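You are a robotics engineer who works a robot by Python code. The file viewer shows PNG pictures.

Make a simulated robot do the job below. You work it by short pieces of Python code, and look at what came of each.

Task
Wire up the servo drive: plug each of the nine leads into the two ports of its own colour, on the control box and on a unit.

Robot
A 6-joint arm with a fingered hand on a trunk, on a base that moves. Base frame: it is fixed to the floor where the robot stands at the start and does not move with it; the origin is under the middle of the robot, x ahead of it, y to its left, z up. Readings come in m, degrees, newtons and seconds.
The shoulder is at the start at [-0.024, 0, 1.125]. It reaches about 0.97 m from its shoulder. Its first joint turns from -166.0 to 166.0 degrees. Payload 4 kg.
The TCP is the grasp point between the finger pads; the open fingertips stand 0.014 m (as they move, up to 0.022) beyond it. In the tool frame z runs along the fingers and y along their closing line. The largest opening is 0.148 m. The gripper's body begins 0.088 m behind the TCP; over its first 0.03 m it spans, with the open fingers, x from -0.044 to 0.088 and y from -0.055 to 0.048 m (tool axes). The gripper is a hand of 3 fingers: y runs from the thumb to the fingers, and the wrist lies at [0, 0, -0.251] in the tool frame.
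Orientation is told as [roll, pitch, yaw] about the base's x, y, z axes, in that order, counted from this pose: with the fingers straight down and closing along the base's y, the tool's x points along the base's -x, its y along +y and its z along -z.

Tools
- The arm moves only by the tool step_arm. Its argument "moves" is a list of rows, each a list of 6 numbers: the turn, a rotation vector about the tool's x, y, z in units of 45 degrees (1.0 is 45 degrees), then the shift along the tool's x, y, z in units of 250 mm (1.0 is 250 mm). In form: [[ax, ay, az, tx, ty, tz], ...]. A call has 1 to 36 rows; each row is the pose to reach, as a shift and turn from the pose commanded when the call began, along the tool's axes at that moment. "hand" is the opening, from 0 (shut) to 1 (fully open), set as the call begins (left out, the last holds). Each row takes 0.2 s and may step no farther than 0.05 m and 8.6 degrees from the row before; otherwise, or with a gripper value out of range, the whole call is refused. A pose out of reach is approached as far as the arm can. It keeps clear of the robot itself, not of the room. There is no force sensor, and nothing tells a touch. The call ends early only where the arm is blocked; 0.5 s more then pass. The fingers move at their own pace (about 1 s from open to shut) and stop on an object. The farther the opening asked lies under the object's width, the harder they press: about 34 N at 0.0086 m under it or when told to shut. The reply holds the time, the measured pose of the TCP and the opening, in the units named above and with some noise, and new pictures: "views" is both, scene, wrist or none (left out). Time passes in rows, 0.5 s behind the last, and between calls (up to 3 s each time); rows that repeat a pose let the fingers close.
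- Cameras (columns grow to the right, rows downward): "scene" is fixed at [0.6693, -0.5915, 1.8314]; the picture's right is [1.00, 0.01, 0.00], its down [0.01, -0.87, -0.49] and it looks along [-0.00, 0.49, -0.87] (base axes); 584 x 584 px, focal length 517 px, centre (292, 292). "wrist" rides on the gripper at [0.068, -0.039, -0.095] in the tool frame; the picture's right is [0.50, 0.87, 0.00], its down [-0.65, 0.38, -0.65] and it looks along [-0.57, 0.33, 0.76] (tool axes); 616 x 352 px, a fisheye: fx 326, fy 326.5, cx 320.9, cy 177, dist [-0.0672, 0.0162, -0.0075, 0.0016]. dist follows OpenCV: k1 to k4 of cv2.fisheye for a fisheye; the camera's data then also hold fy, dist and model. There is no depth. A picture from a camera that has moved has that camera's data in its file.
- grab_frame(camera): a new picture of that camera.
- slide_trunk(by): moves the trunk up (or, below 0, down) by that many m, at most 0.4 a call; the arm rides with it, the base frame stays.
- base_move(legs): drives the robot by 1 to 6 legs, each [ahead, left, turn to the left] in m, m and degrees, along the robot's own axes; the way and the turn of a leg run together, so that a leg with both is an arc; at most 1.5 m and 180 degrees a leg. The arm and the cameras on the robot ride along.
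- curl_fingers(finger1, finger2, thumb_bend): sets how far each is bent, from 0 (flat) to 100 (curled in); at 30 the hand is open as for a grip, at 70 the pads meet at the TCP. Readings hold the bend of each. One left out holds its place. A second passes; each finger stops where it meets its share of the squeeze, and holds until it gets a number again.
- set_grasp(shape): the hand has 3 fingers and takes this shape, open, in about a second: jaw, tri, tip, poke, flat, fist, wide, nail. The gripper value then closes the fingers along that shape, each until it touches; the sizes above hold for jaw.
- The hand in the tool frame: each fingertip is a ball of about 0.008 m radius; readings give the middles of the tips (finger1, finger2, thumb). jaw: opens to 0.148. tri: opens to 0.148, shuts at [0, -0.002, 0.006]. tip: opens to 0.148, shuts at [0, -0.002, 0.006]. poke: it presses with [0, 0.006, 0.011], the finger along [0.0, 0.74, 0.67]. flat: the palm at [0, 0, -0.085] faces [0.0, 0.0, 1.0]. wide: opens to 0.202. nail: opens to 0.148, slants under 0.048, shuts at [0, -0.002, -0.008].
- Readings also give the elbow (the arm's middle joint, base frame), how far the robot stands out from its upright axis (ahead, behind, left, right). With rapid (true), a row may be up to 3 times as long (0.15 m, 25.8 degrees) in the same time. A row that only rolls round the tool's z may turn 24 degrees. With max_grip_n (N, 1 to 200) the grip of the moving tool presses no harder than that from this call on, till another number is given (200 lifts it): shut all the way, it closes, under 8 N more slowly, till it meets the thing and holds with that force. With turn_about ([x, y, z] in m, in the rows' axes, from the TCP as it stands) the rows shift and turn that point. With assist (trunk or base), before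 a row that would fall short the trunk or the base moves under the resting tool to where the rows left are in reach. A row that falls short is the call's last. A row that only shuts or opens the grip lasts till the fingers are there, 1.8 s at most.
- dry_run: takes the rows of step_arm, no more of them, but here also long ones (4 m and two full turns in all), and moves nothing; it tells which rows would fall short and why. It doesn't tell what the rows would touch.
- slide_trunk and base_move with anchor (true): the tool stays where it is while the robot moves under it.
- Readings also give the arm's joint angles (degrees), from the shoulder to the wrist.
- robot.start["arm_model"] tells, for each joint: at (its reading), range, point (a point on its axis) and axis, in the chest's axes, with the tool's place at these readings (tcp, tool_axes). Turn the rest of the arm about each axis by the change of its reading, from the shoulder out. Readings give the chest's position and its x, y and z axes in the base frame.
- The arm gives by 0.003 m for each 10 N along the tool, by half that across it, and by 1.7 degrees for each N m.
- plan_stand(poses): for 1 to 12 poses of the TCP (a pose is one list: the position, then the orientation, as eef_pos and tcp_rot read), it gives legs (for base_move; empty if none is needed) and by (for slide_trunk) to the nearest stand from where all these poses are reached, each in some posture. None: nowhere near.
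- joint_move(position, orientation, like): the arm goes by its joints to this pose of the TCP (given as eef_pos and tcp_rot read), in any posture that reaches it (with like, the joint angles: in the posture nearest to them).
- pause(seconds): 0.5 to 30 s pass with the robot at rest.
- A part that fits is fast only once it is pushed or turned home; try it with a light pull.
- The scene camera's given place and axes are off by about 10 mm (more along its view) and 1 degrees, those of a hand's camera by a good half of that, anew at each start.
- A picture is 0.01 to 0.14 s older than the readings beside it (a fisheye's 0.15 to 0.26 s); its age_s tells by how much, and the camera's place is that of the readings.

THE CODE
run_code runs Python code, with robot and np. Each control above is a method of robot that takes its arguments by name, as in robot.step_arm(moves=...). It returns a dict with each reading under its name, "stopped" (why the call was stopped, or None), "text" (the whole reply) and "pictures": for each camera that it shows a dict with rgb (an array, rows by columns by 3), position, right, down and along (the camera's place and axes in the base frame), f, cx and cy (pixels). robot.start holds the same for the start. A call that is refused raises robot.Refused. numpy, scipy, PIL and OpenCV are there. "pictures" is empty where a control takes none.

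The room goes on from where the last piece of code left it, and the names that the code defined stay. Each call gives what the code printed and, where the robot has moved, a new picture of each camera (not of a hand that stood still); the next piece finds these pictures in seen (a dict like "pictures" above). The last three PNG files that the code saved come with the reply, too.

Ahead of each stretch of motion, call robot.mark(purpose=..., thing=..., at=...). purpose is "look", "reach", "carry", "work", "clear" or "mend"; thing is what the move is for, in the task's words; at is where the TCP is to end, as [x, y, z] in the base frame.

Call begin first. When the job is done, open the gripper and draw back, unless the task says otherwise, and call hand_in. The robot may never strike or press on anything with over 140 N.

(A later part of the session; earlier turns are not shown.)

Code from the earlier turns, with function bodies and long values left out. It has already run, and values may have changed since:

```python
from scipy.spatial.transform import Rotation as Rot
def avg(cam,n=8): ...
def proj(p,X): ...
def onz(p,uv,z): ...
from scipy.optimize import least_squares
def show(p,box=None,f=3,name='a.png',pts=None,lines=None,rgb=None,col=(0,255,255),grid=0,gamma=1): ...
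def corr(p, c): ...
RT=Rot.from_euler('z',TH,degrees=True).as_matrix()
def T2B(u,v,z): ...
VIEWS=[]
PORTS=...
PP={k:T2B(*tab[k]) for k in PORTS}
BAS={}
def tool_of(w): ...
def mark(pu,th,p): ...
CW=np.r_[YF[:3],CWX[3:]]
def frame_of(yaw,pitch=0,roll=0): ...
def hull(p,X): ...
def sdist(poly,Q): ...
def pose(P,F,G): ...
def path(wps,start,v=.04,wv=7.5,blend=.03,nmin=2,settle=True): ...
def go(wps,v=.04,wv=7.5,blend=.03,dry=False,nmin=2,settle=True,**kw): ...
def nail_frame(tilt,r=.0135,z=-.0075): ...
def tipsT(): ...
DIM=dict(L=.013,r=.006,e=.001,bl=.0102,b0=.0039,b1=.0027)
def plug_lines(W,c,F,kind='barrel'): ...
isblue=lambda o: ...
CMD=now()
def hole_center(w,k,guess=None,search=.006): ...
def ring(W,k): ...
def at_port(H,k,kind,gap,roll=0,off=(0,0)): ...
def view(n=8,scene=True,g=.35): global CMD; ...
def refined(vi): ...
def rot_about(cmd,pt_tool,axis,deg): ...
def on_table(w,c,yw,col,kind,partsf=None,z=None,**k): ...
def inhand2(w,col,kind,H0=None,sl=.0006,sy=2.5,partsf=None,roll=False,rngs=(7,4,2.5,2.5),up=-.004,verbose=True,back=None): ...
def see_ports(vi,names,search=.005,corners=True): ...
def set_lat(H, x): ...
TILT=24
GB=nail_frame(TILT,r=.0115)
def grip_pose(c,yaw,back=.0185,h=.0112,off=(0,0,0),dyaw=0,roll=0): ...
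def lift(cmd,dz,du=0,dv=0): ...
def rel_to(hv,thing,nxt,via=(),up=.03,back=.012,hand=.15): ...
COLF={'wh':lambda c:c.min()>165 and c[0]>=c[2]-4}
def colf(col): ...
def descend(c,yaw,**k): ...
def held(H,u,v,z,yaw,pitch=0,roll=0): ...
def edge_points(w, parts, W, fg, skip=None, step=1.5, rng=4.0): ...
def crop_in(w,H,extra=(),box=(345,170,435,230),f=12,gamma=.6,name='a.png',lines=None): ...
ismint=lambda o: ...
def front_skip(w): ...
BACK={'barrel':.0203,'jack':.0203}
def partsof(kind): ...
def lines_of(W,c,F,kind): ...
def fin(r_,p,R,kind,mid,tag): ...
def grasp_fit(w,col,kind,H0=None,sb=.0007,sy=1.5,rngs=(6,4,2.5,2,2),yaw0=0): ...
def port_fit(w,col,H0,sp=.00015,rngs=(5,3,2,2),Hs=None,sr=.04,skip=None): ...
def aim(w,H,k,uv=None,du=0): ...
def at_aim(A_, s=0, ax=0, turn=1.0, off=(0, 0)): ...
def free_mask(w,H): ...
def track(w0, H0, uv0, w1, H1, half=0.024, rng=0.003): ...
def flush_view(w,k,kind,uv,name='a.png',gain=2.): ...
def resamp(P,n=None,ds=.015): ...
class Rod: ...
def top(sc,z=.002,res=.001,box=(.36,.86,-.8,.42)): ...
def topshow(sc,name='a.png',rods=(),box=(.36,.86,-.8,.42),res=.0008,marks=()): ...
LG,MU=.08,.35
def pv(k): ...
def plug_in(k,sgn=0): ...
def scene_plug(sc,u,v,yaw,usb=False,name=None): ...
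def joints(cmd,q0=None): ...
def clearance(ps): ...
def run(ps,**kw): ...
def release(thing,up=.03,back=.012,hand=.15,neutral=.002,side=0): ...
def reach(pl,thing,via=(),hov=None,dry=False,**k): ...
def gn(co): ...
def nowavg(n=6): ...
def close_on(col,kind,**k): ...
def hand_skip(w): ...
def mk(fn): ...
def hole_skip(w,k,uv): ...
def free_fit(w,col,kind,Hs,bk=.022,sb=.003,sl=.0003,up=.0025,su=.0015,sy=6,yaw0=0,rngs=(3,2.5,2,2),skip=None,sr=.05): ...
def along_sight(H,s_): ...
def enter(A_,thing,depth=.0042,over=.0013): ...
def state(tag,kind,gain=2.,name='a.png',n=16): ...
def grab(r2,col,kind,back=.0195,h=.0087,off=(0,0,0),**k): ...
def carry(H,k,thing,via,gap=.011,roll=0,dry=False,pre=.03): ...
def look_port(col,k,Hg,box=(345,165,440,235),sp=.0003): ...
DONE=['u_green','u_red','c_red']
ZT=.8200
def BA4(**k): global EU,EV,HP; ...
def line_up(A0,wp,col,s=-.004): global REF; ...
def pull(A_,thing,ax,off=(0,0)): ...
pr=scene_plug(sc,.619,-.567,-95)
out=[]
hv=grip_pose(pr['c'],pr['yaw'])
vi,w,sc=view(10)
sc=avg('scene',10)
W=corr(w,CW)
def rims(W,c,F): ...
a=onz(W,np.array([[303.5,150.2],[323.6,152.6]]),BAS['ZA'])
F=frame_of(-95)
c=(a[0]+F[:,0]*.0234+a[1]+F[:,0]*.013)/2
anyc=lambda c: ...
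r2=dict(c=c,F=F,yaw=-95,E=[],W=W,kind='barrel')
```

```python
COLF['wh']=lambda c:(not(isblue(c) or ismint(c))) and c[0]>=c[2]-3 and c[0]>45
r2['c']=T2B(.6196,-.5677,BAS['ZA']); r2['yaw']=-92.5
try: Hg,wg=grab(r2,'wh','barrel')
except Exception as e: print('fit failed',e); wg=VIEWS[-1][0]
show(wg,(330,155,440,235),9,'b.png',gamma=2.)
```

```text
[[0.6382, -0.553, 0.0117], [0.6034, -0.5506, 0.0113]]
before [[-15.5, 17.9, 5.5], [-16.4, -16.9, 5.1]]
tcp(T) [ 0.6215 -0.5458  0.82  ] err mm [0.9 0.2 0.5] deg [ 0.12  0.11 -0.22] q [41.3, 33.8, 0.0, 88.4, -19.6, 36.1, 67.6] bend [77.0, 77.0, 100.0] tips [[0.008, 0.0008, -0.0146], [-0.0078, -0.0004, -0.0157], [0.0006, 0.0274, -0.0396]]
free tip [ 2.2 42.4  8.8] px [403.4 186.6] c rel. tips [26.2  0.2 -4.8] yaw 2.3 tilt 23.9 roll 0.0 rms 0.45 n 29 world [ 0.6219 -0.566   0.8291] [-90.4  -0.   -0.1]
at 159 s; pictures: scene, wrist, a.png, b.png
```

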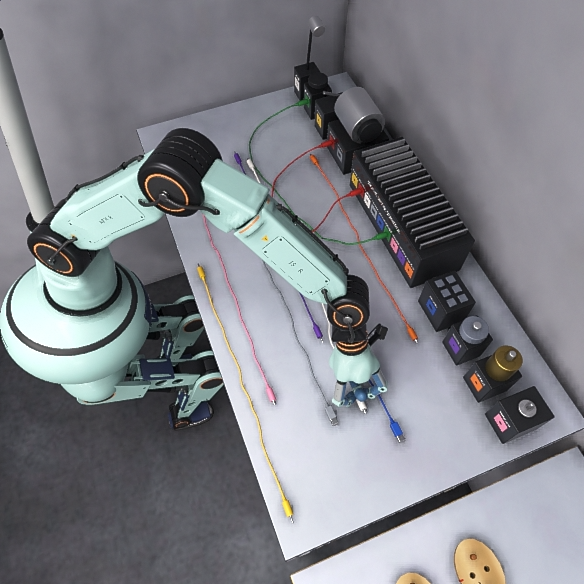

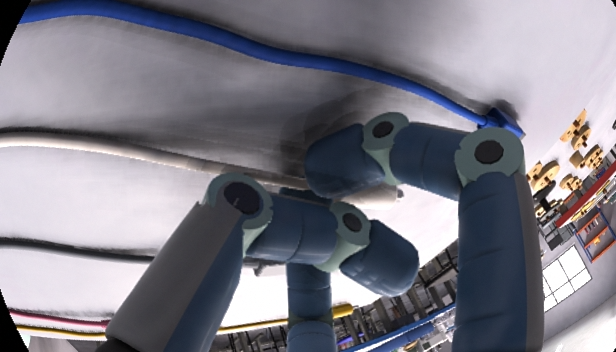

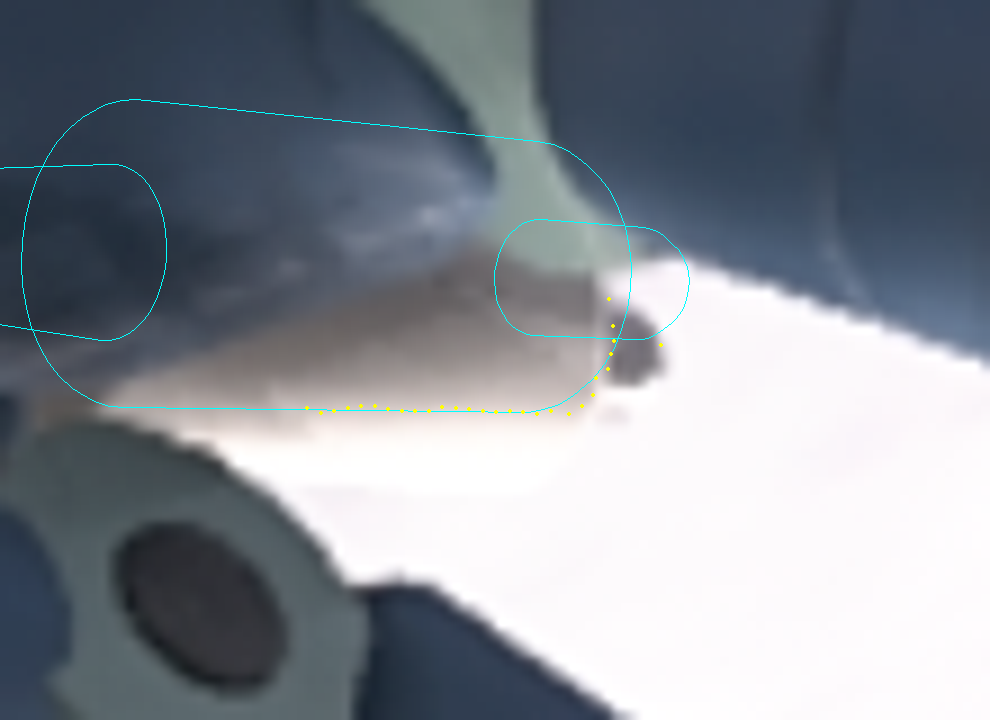

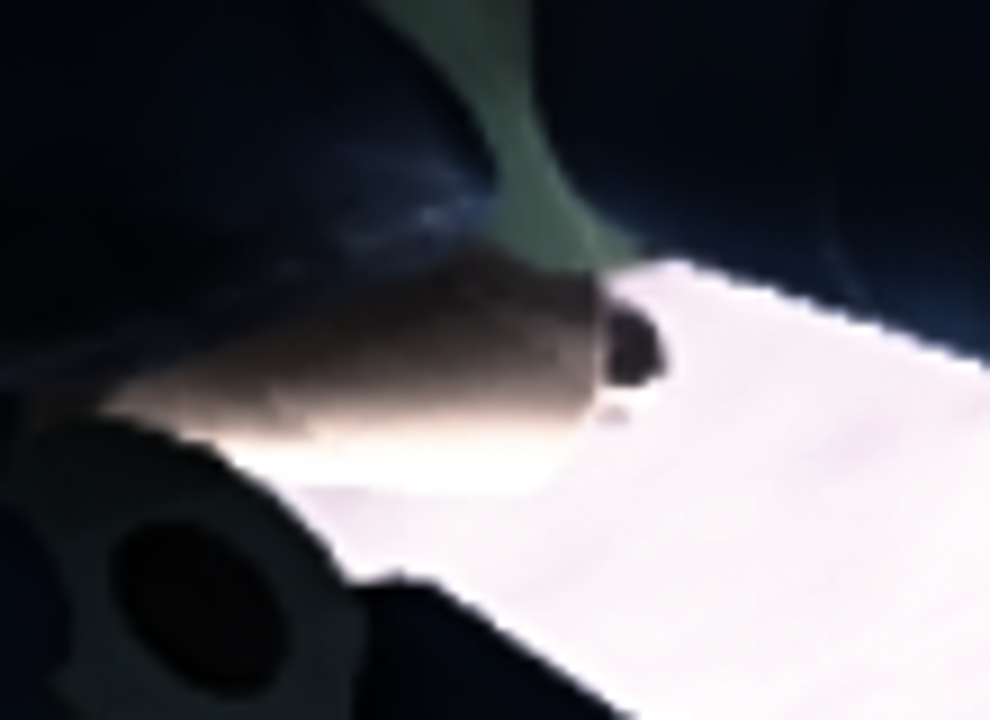

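```python
def manual_fit(w,kind,pts,Hs=None,bk=.0215,sb=.002,sl=.0003,up=.0026,su=.0015,sy=2,yaw0=0,sr=.05):
    p,R=tool_of(w); W=corr(w,CW); mid=np.array(w['st']['fingertips'][:2]).mean(0); F0=nail_frame(TILT-2)[1] if Hs is None else Hs['Ft']; c0=mid+F0@[bk,0,-up] if Hs is None else Hs['ct']
    E=np.array([(j,)+tuple(q) for j in pts for q in pts[j]],float)
    def cf(x): return p+R@(c0+x[:3]),R@Rot.from_rotvec(x[3:]*20).as_matrix()@F0
    def f(x):
        c,F=cf(x); Hh=[hull(W,X) for X in partsof(kind)(c,F)]; Ft=R.T@F; l=np.array([1.,0,0])-Ft[:,0]*Ft[0,0]; q=(mid-R.T@(c-p))@np.array([Ft[:,0],l,np.cross(Ft[:,0],l)]).T
        return np.r_[np.concatenate([sdist(h,E[E[:,0]==j,1:]) for j,h in enumerate(Hh) if (E[:,0]==j).any()])/.35,q[1]/sl,(q[2]-up)/su,(Ft[0,0]-np.radians(yaw0))/np.radians(sy),(q[0]+bk)/sb,Ft[0,2]/(sr if kind=='usb' else .001)]
    o=least_squares(f,np.zeros(6),x_scale=.001); c,F=cf(o.x); r_=dict(c=c,F=F,E=E,W=W,n=len(E),rms=np.sqrt(np.mean(o.fun[:len(E)]**2))*.35)
    r_=fin(r_,p,R,kind,mid,'manual'); r_['piv']=r_['ct']-r_['Ft'][:,0]*BACK[kind]; return r_
def px(L,box,f): return [(box[0]+x/f,box[1]+y/f) for x,y in L]
bx=(330,155)
Hg=manual_fit(wg,'barrel',{0:px([(598,290),(601,330),(597,380),(580,435),(550,475),(340,486),(420,490),(500,492)],bx,9),2:px([(630,302),(655,325),(666,360),(620,422)],bx,9)})
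crop_in(wg,Hg,box=(330,155,440,235),f=9,gamma=2.)
out=[]
for wp,c in[([(.62,-.555,.02,-90),(.635,-.46,.025,-78),(.68,-.32,.07,-55),(.75,-.17,.09,-20)],(255,255,0)),([(.62,-.555,.02,-90),(.63,-.46,.025,-80),(.66,-.30,.05,-50),(.72,-.14,.07,-15)],(0,255,255)),([(.62,-.555,.02,-90),(.63,-.46,.025,-80),(.66,-.32,.03,-65),(.70,-.2,.05,-40),(.75,-.13,.07,-10)],(255,0,255))]:
    r=Rod([(.631,.14,.006),(.637,.05,.002),(.633,-.08,.002),(.64,-.25,.002),(.625,-.42,.002),(.619,-.58,.006)],LG,MU)
    for q in wp: r.carry(1,[q]); print(r.x[0].round(3),end=' ')
    r.carry(1,plug_in('c_wh')); out.append((r.x.copy(),c)); print(r.x[0].round(3))
topshow(sc,'b.png',rods=out)
```

```text
manual tip [ 1.5 40.2  2.9] px [401.  195.4] c rel. tips [21.7  0.  -1.9] yaw 1.7 tilt 21.8 roll -0.0 rms 0.26 n 12 world [ 0.6215 -0.5616  0.8328] [-91.    2.1  -0.2]
[0.632 0.149 0.006] [0.634 0.192 0.006] [0.632 0.2   0.006] [0.626 0.206 0.006] [0.621 0.205 0.006]
[0.632 0.149 0.006] [0.634 0.193 0.006] [0.632 0.2   0.006] [0.623 0.208 0.006] [0.617 0.208 0.006]
[0.632 0.149 0.006] [0.634 0.193 0.006] [0.632 0.201 0.006] [0.614 0.214 0.006] [0.603 0.216 0.006] [0.593 0.21  0.006]
at 159 s; pictures: a.png, b.png
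```

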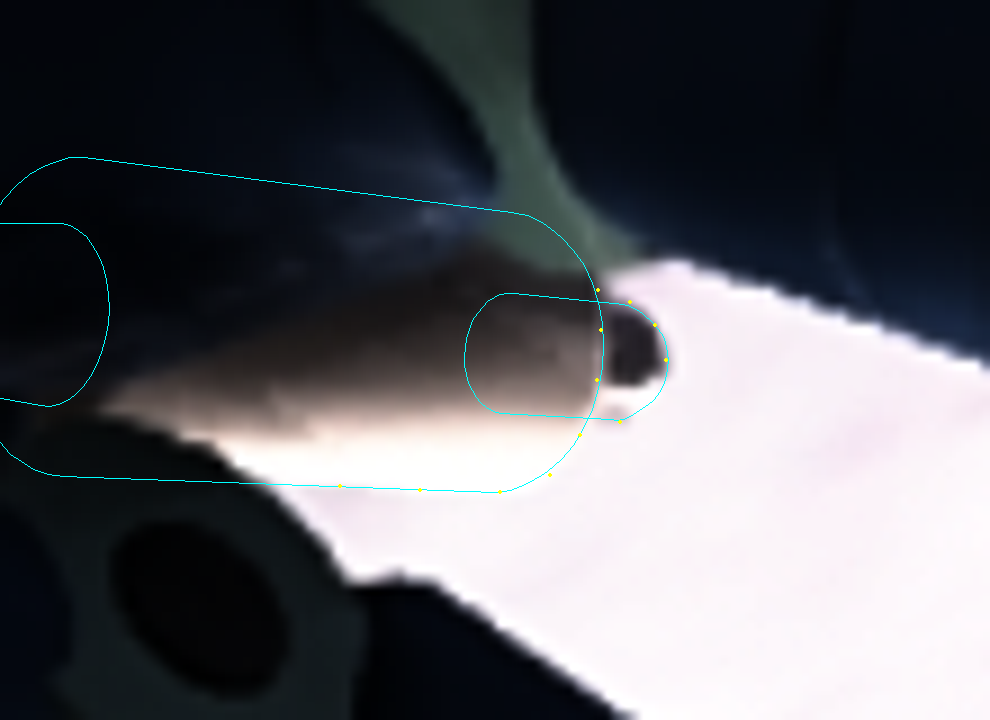

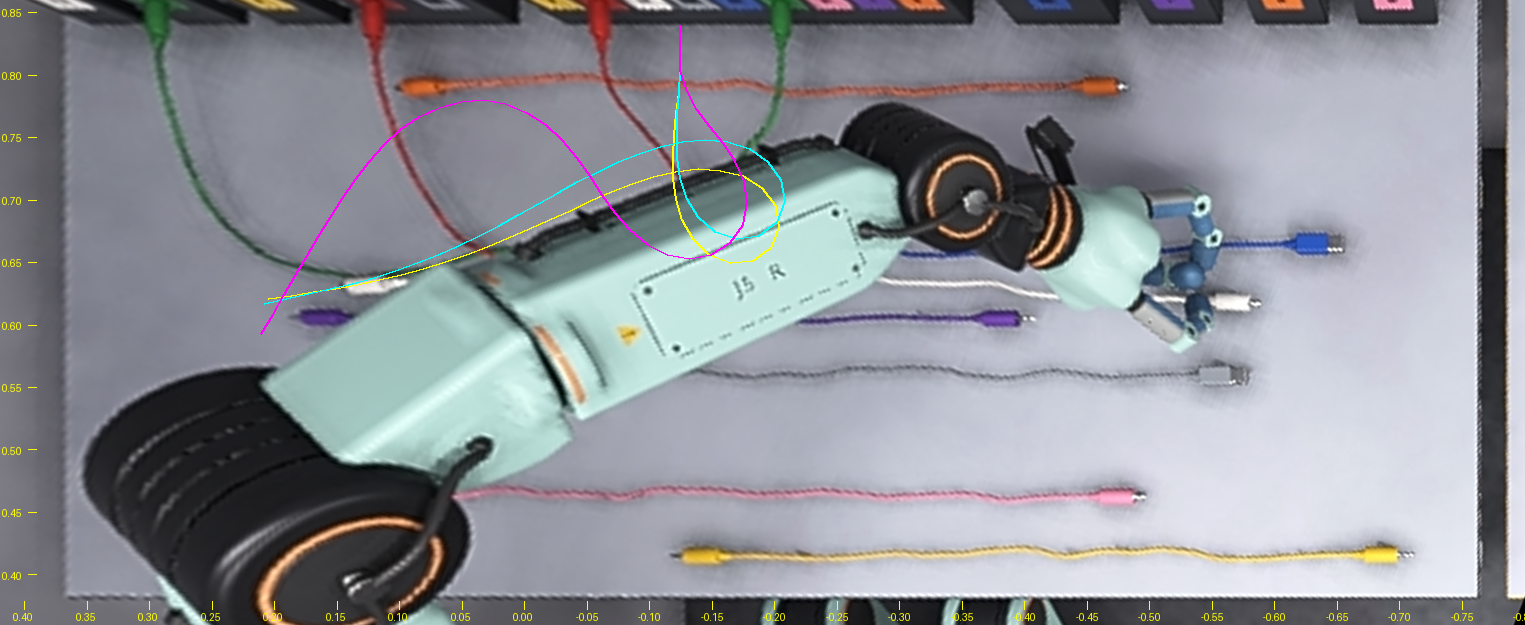

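```python
out=[]
for wp,c in[([(.62,-.555,.02,-92),(.623,-.49,.02,-88),(.71,-.43,.06,-55),(.765,-.28,.085,-25),(.775,-.15,.08,-10)],(255,255,0)),([(.62,-.555,.02,-92),(.623,-.49,.02,-88),(.68,-.42,.05,-50),(.74,-.28,.085,-20),(.765,-.14,.08,0)],(0,255,255)),([(.62,-.555,.02,-92),(.623,-.49,.02,-88),(.72,-.40,.07,-65),(.765,-.26,.12,-45),(.77,-.14,.10,-30)],(255,0,255))]:
    r=Rod([(.631,.14,.006),(.637,.05,.002),(.633,-.08,.002),(.64,-.25,.002),(.625,-.42,.002),(.619,-.58,.006)],LG,MU)
    for q in wp: r.carry(1,[q]); print(r.x[0].round(3),end=' ')
    r.carry(1,plug_in('c_wh')); out.append((r.x.copy(),c)); print(r.x[0].round(3))
topshow(sc,'b.png',rods=out)
```

```text
[0.632 0.15  0.006] [0.633 0.195 0.006] [0.634 0.203 0.006] [0.633 0.209 0.006] [0.63  0.213 0.006] [0.625 0.207 0.006]
[0.632 0.15  0.006] [0.633 0.195 0.006] [0.634 0.203 0.006] [0.633 0.208 0.006] [0.63  0.211 0.006] [0.625 0.207 0.006]
[0.632 0.15  0.006] [0.633 0.195 0.006] [0.634 0.207 0.006] [0.632 0.212 0.006] [0.629 0.215 0.006] [0.624 0.212 0.006]
at 159 s; pictures: b.png
```

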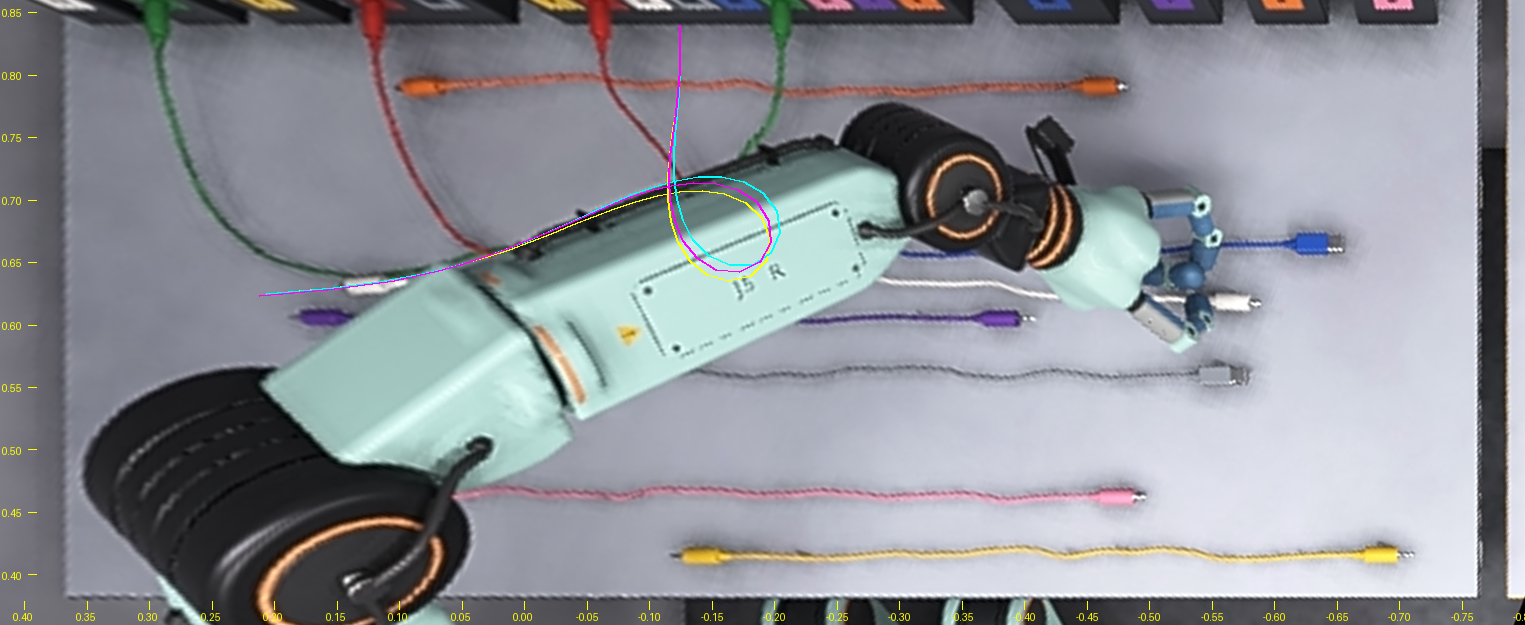

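```python
k='c_wh'; ROLL=-8
mark('carry','white lead, plug to the control box',at_port(Hg,k,'barrel',-.009)[0])
wps=[held(Hg,q[0],q[1],ZT+q[2],q[3]) for q in [(.621,-.553,.02,-91),(.623,-.49,.022,-86),(.685,-.40,.055,-52),(.735,-.29,.085,-28)]]
ps=path(wps,CMD,.04,7.5,.025,settle=False); clearance(ps); run(ps)
vi,w,sc=view(8,True,None); sc=avg('scene',6); topshow(sc,'b.png')
for ro in(-8,8):
    p,R=at_port(Hg,k,'barrel',-.0092,roll=ro); print(ro,[(((p+R@np.array(t))-PP[k])@RT*1000).round(1).tolist() for t in([.0267,.011,-.0175],[-.0267,.011,-.0175])])
```

```text
clear: box 0.077 table 0.007 wall 0.569 rows 12
-8 [[-24.8, 27.1, 4.4], [-26.3, -25.7, 11.8]]
8 [[-24.8, 24.9, 11.7], [-26.3, -28.0, 4.3]]
at 162 s; pictures: scene, wrist, b.png
```

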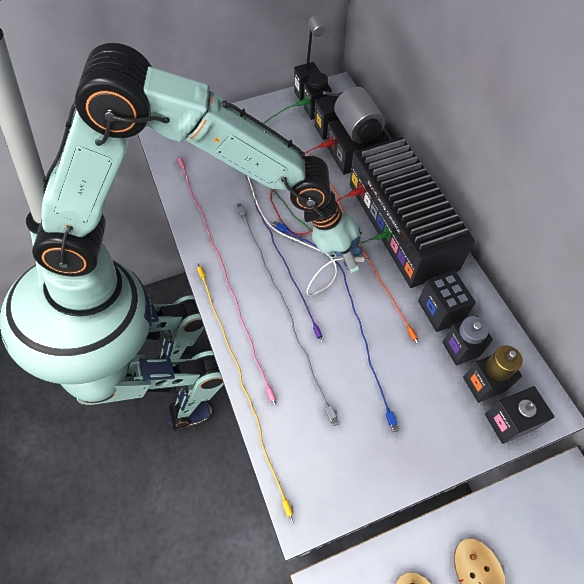

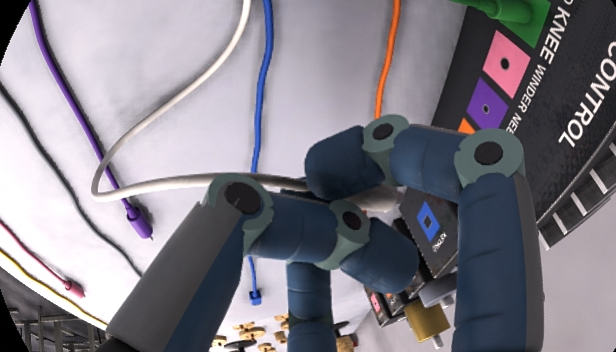

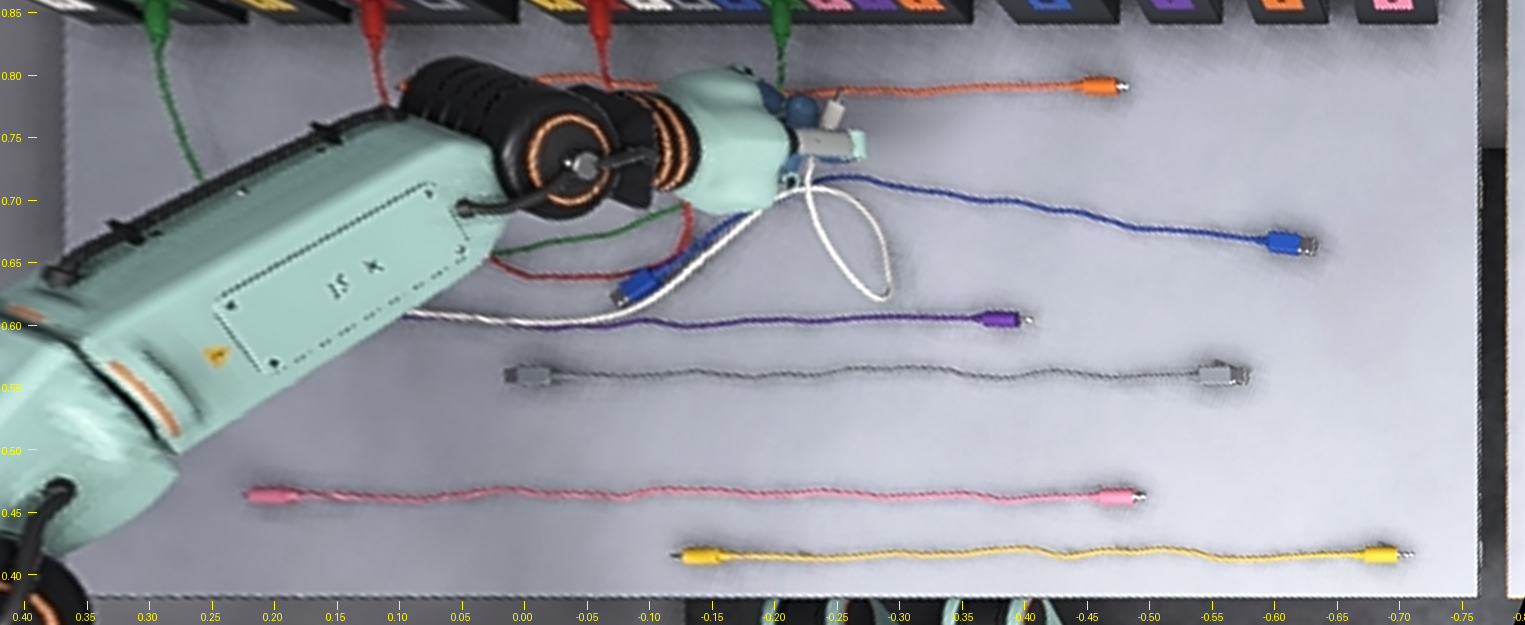

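```python
ROLL=6
carry(Hg,k,'white lead, plug to the control box',[(.765,-.19,.085,-15,.5),(.77,-.13,.068,-3,1)],roll=ROLL,gap=.012,pre=.028)
vi,w,sc=view(20,True); see_ports(vi,[a for a in PORTS if a not in DONE]); BA4()
show(w,(345,165,440,235),11,'a.png',gamma=.8); topshow(sc,'b.png')
```

```text
clear: box 0.029 table 0.032 wall 0.450 rows 9
tcp(T) [ 0.791  -0.1244  0.8512] err mm [ 1.  -0.8 -0.4] deg [-0.08  0.15  0.06] q [7.8, 21.1, 0.0, 100.7, 19.9, 27.3, -20.5] bend [77.0, 77.0, 100.0] tips [[0.008, 0.0008, -0.0146], [-0.0091, 0.0007, -0.015], [0.0006, 0.0274, -0.0396]]
['c_bl 0.84 [-0.1  0.4]', 'c_wh 0.79 [-0.1  0.1]', 'c_yel+ 0.89 [0.1 0.1]']
cost 141.2 n 555 CW [ 0.0012  0.0018  0.0029 -0.0004  0.0035 -0.0033] sd [0.0002 0.0007 0.0007 0.0007 0.0009 0.0008]
  TH 22.07 U0 0.8404 ZP 0.8638 ZA 0.8259 [0.0009 0.0004 0.0009 0.0009] stand [-0.0015 -0.0032  0.0041  0.0053 -0.0039  0.0107] intr [0. 0. 0.] HS 0.01457 pitch 0.03492
at 164 s; pictures: scene, wrist, a.png, b.png
```

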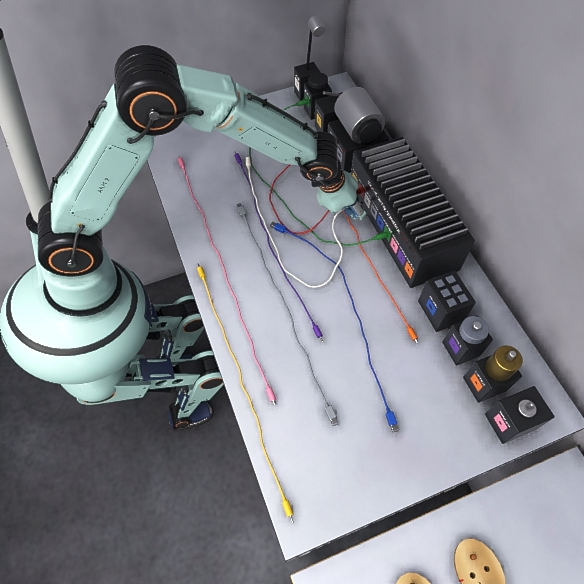

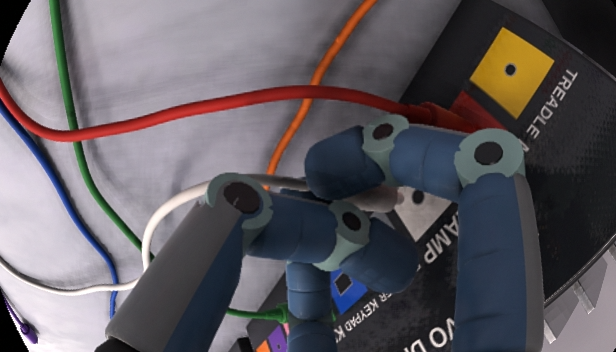

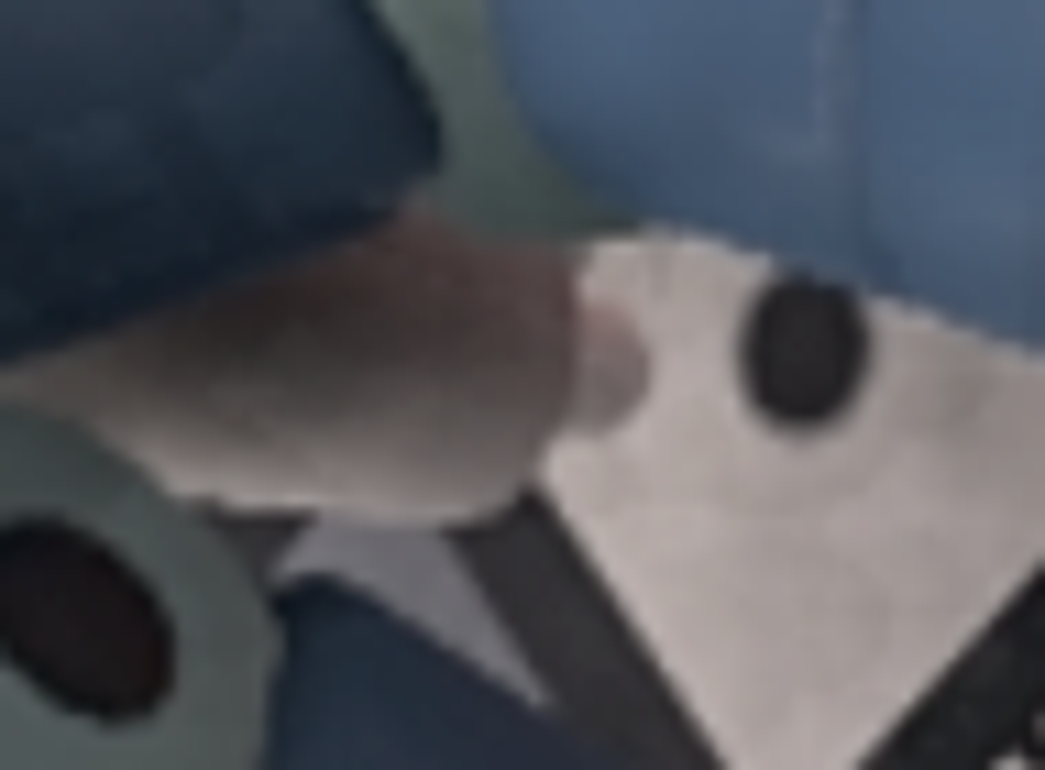

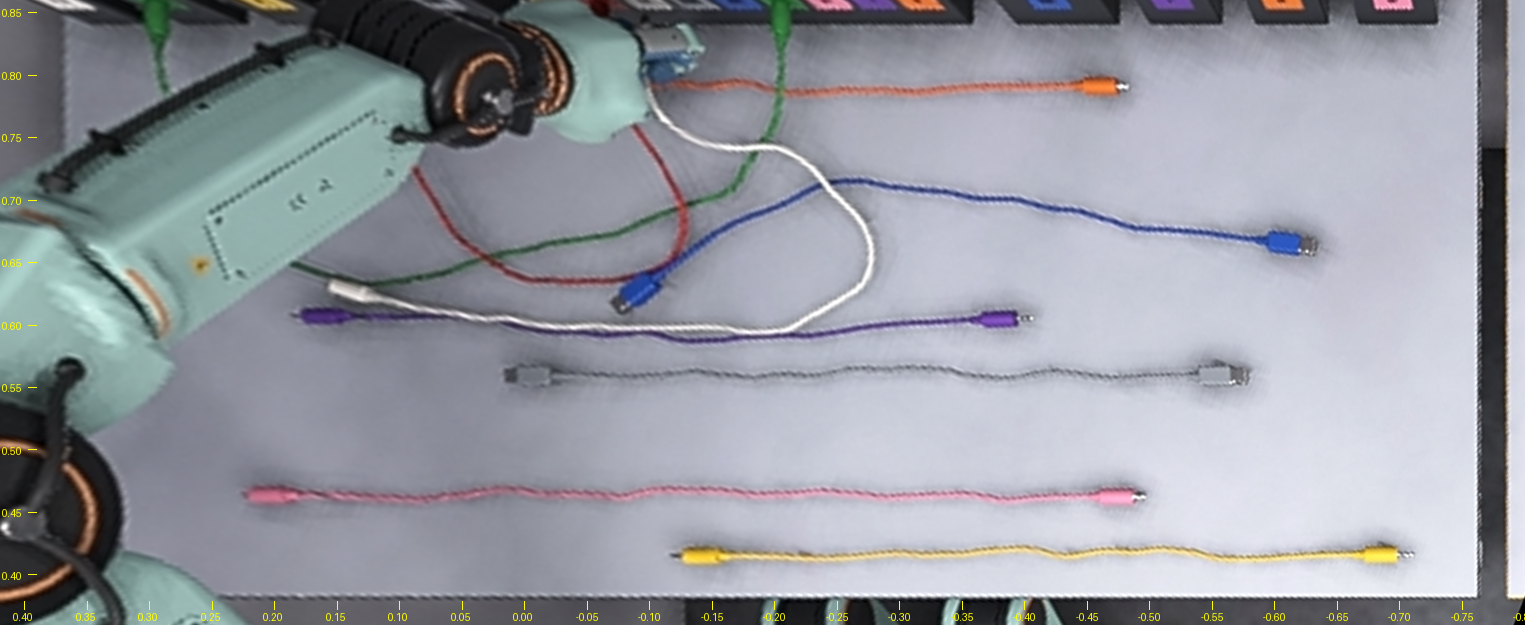

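```python
uv,s_,Xc=hole_center(w,k,search=.004); sk=hole_skip(w,k,uv); bx=(345,165)
H=port_fit(w,'wh',Hg,sp=.0004,skip=sk,rngs=(3,2,1.5,1.5)); Hf=free_fit(w,'wh','barrel',H,bk=.0217,sb=.0015,skip=sk,rngs=(2,1.5,1.5))
crop_in(w,Hf,[ring(corr(w,CW),k)-proj(corr(w,CW),PP[k])+uv],box=(345,165,440,235),f=11,gamma=.8); print(uv)
```

```text
port tip [ 0.6 40.9  1.8] px [401.4 199.1] c rel. tips [21.2  0.9 -1.6] yaw 0.3 tilt 20.3 roll -0.0 rms 0.33 n 49 world [ 0.8068 -0.1252  0.8643] [-1.5  1.2  6. ]
free tip [-0.6 42.1  3.5] px [401.1 199. ] c rel. tips [23.   0.1 -2. ] yaw -0.1 tilt 21.3 roll 0.0 rms 0.29 n 47 world [ 0.8085 -0.1262  0.8635] [-1.8  0.2  6. ]
[418.04376003 197.07642332]
at 164 s; pictures: a.png
```

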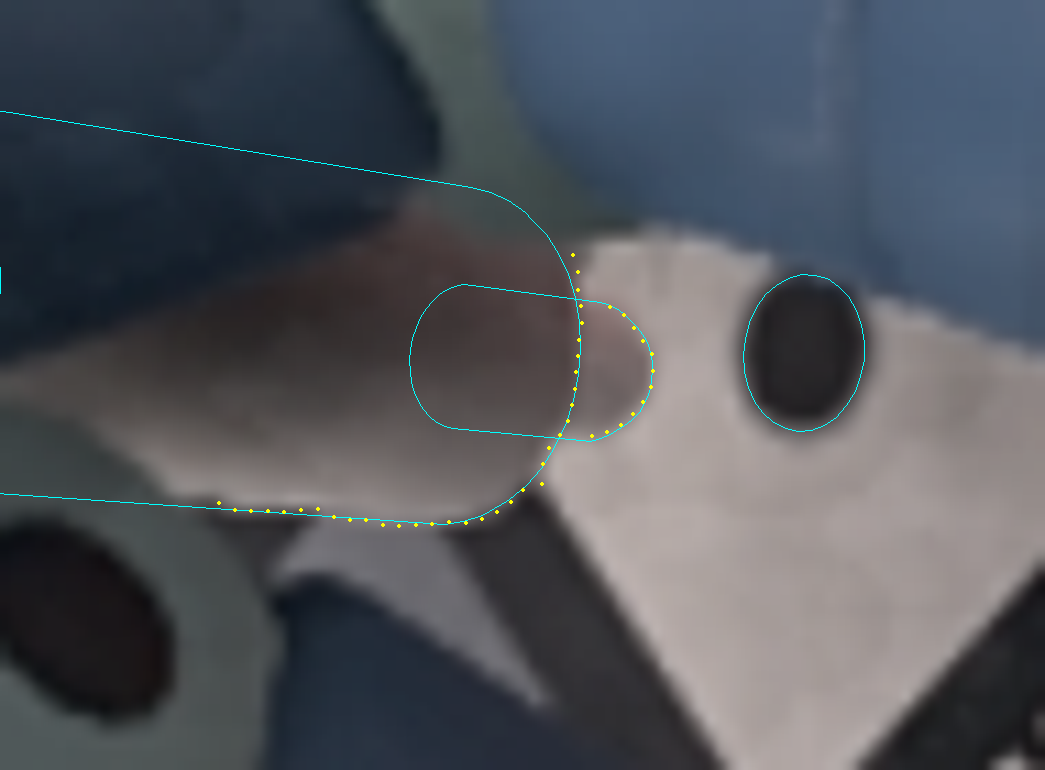

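```python
H=along_sight(Hf,-.0012); A0=aim(w,H,k,uv); A1,H2=line_up(A0,w,'wh')
```

```text
hole px [418.  197.1] score 1.00 map off [ 0.  -0.1  0.1] tip-hole [-10.63  -1.7    0.21] ray [ 0.79 -0.41 -0.46]
tcp(T) [ 0.7988 -0.1211  0.8535] err mm [ 1.2  0.3 -0.3] deg [ 0.28  0.02 -0.19] q [7.6, 22.2, 0.0, 97.8, 19.1, 30.1, -20.2] bend [77.0, 77.0, 100.0] tips [[0.0065, 0.001, -0.0147], [-0.0091, 0.0007, -0.015], [0.0003, 0.0276, -0.0384]]
track 0.96 [1.01 0.31] [401.64 198.4 ]
port tip [ 0.3 41.5  2.5] px [401.7 198.8] c rel. tips [22.   0.8 -2.1] yaw 1.1 tilt 20.4 roll 0.0 rms 0.41 n 23 world [ 0.8163 -0.1227  0.8656] [0.3 0.2 6.2]
hole px [401.6 198.4] score 1.00 map off [0.  0.9 0.4] tip-hole [-1.94  0.68  1.26] ray [ 0.76 -0.42 -0.5 ]
tip px before [[401.1 199. ]]
at 166 s; pictures: scene, wrist, a.png
```

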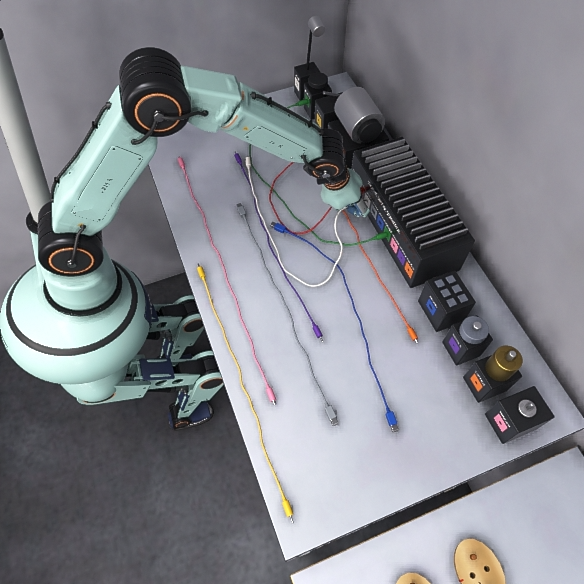

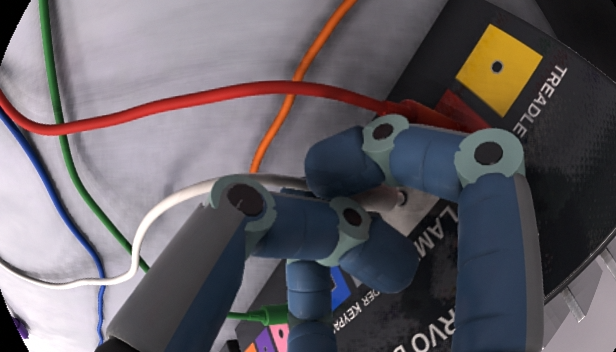

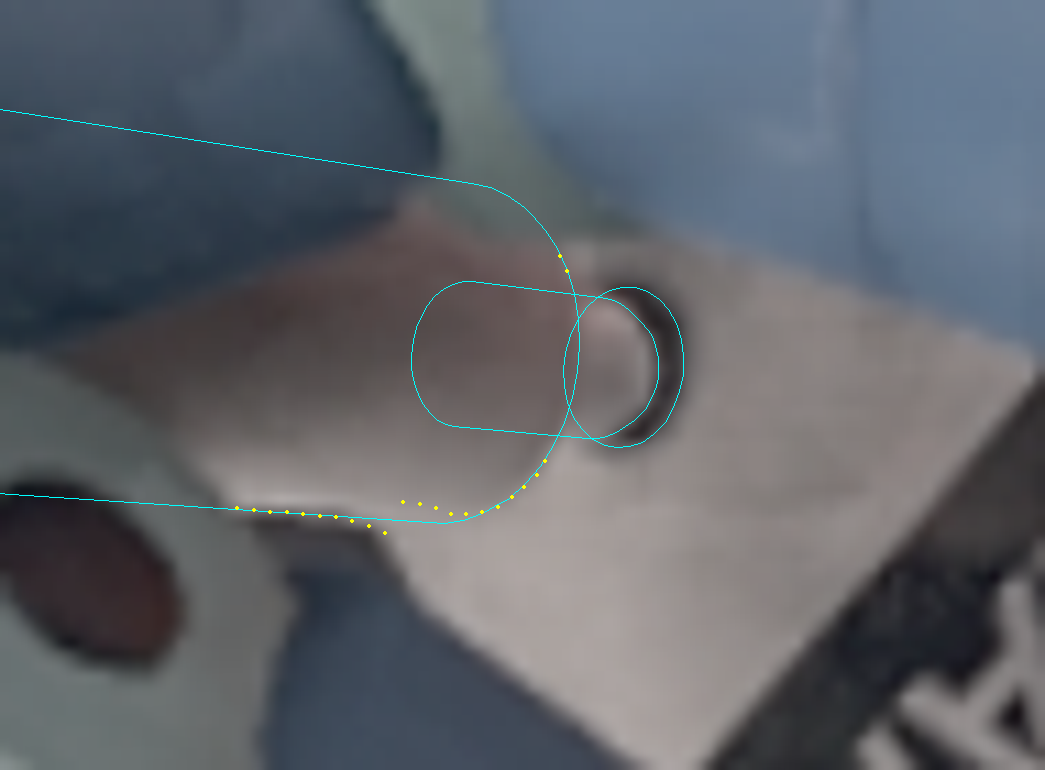

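```python
enter(A1,'white lead, press the plug into the control box')
w,sc,uv=state('entered','barrel',gain=1.3)
```

```text
tcp(T) [ 0.8028 -0.1228  0.852 ] err mm [-1.2 -0.5 -0.4] deg [ 0.31 -0.01 -0.35] q [7.7, 23.0, 0.0, 96.9, 19.2, 30.3, -20.3] bend [77.0, 77.0, 100.0] tips [[0.0065, 0.001, -0.0147], [-0.009, -0.0003, -0.0151], [-0.0001, 0.0277, -0.0387]]
track 0.96 [-1.11  0.15] [398.37 199.47]
entered DIP shift [-1.3  0.3]
flush centre rel. tips [29.6  0.8 -1.4]
at 167 s; pictures: scene, wrist, a.png
```

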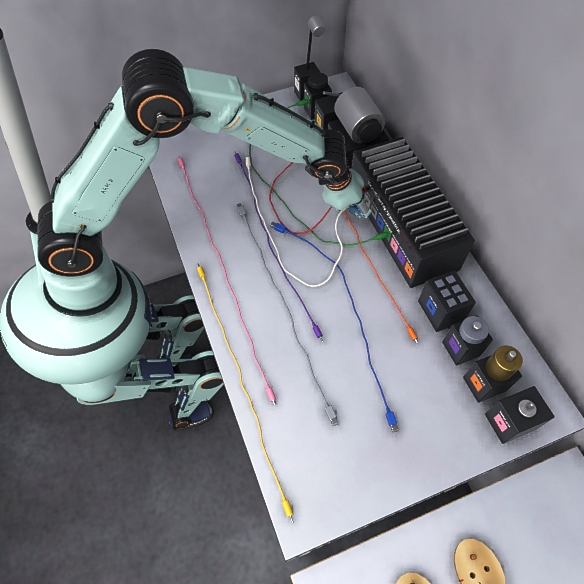

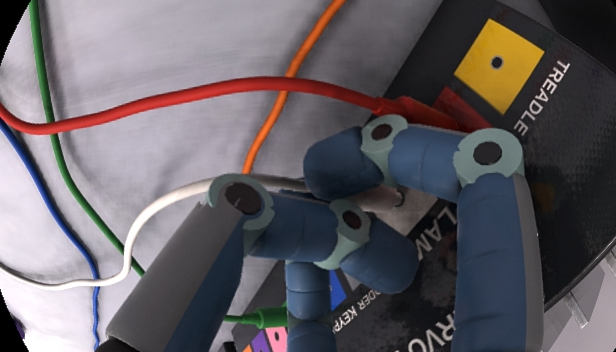

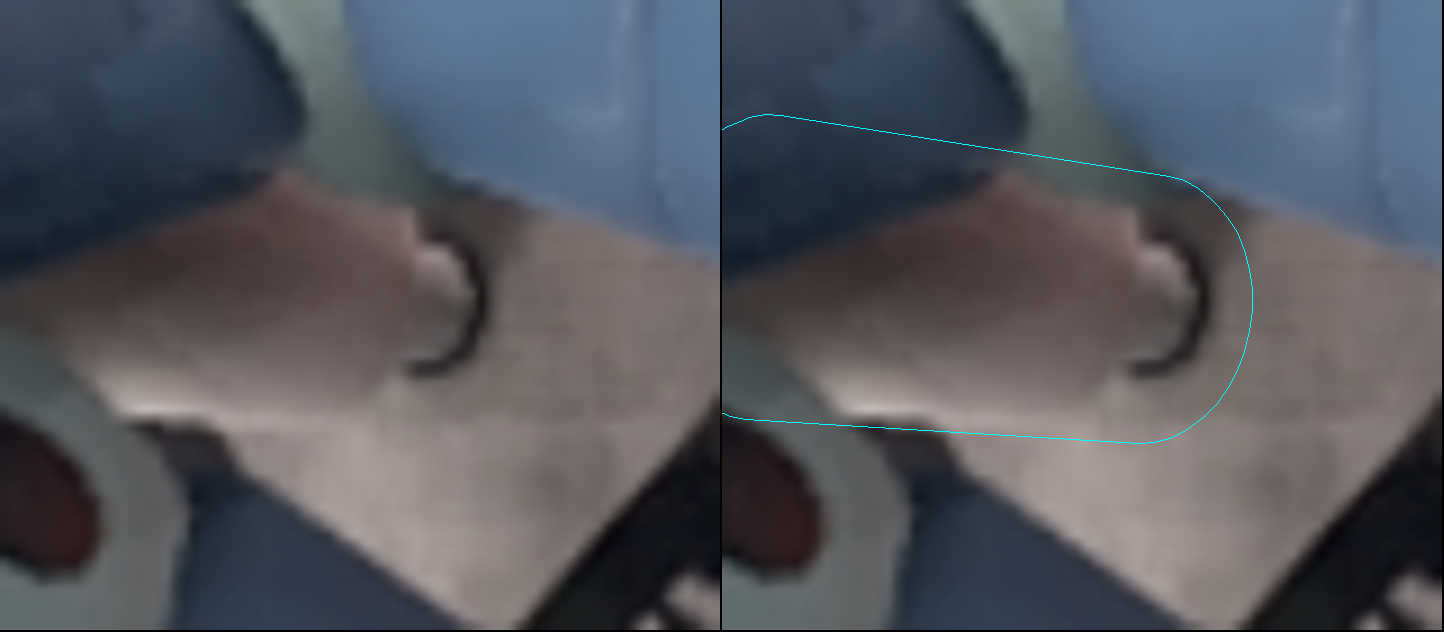

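```python
go([at_aim(A1,0,.0105,off=(.0002,.0003))],v=.003,nmin=4)
w,sc,uv=state('half','barrel',gain=1.3)
```

```text
tcp(T) [ 0.8086 -0.1225  0.8529] err mm [-1.4 -0.6  0.1] deg [ 0.37  0.08 -0.32] q [7.7, 23.6, 0.0, 95.5, 18.9, 31.1, -19.8] bend [78.0, 77.0, 100.0] tips [[0.0075, -0.0005, -0.0156], [-0.01, -0.002, -0.0158], [0.0005, 0.0281, -0.0381]]
track 0.93 [-0.24  0.12] [388.78 195.93]
half DIP shift [-6.3 -0.7]
flush centre rel. tips [25.6  1.3 -2.6]
at 169 s; pictures: scene, wrist, a.png
```

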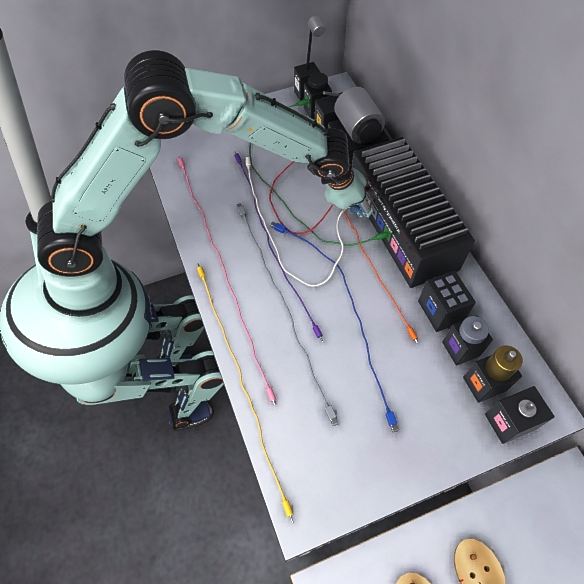

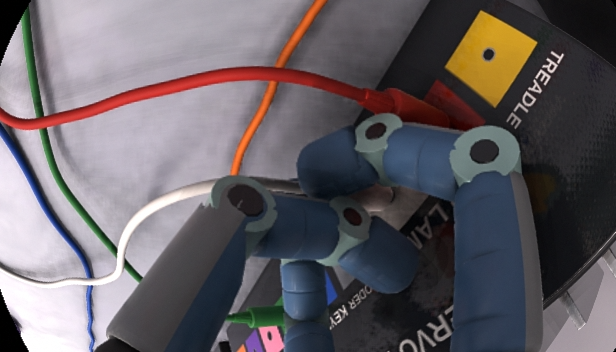

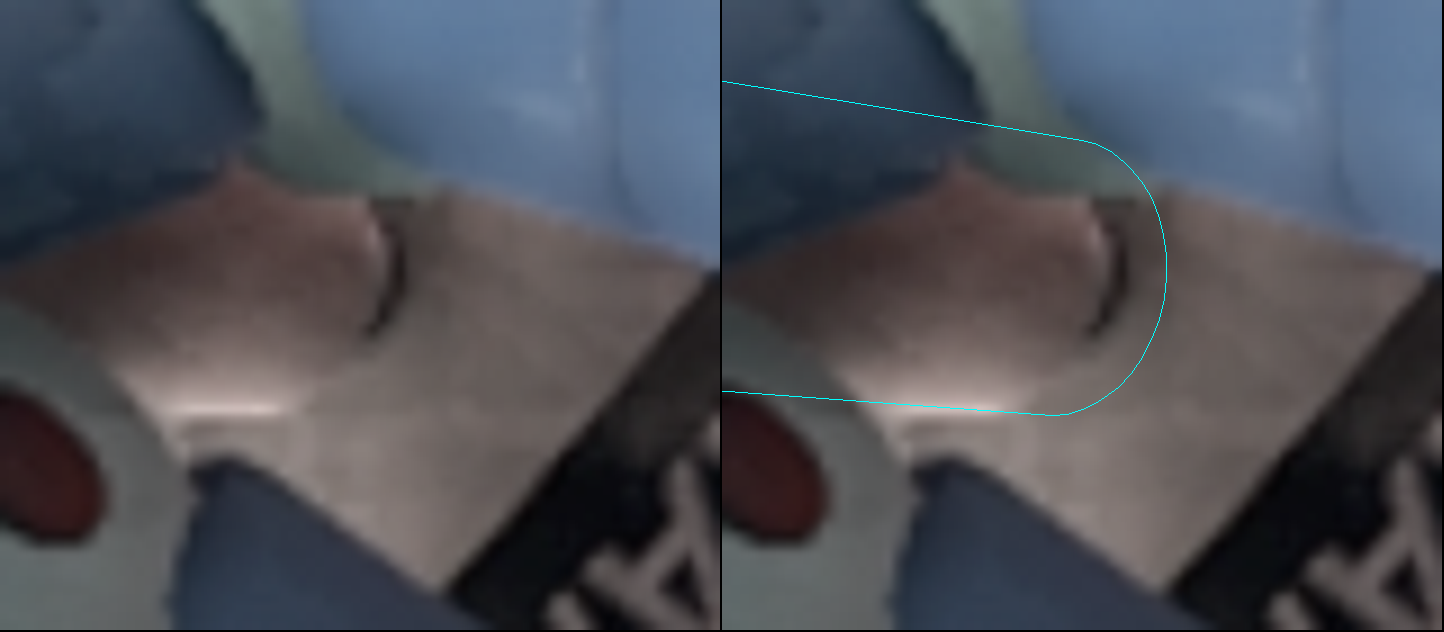

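```python
go([at_aim(A1,0,.0092+.011,off=(.001,0))],v=.003,nmin=4)
w,sc,uv=state('pressed','barrel',gain=1.5); show(w,(300,50,540,230),5,'b.png',gamma=.6)
```

```text
tcp(T) [ 0.8151 -0.1209  0.8534] err mm [-4.5  0.2  0.9] deg [ 0.42  0.03 -0.39] q [7.5, 24.6, 0.0, 93.7, 18.3, 31.8, -19.0] bend [79.0, 78.0, 100.0] tips [[0.0074, -0.0026, -0.0169], [-0.0101, -0.0034, -0.0166], [-0.0004, 0.0282, -0.04]]
track 0.80 [-0.08 -0.22] [374.93 195.62]
pressed DIP shift [-5.8 -5.4]
flush centre rel. tips [21.   0.1 -3.7]
at 170 s; pictures: scene, wrist, a.png, b.png
```

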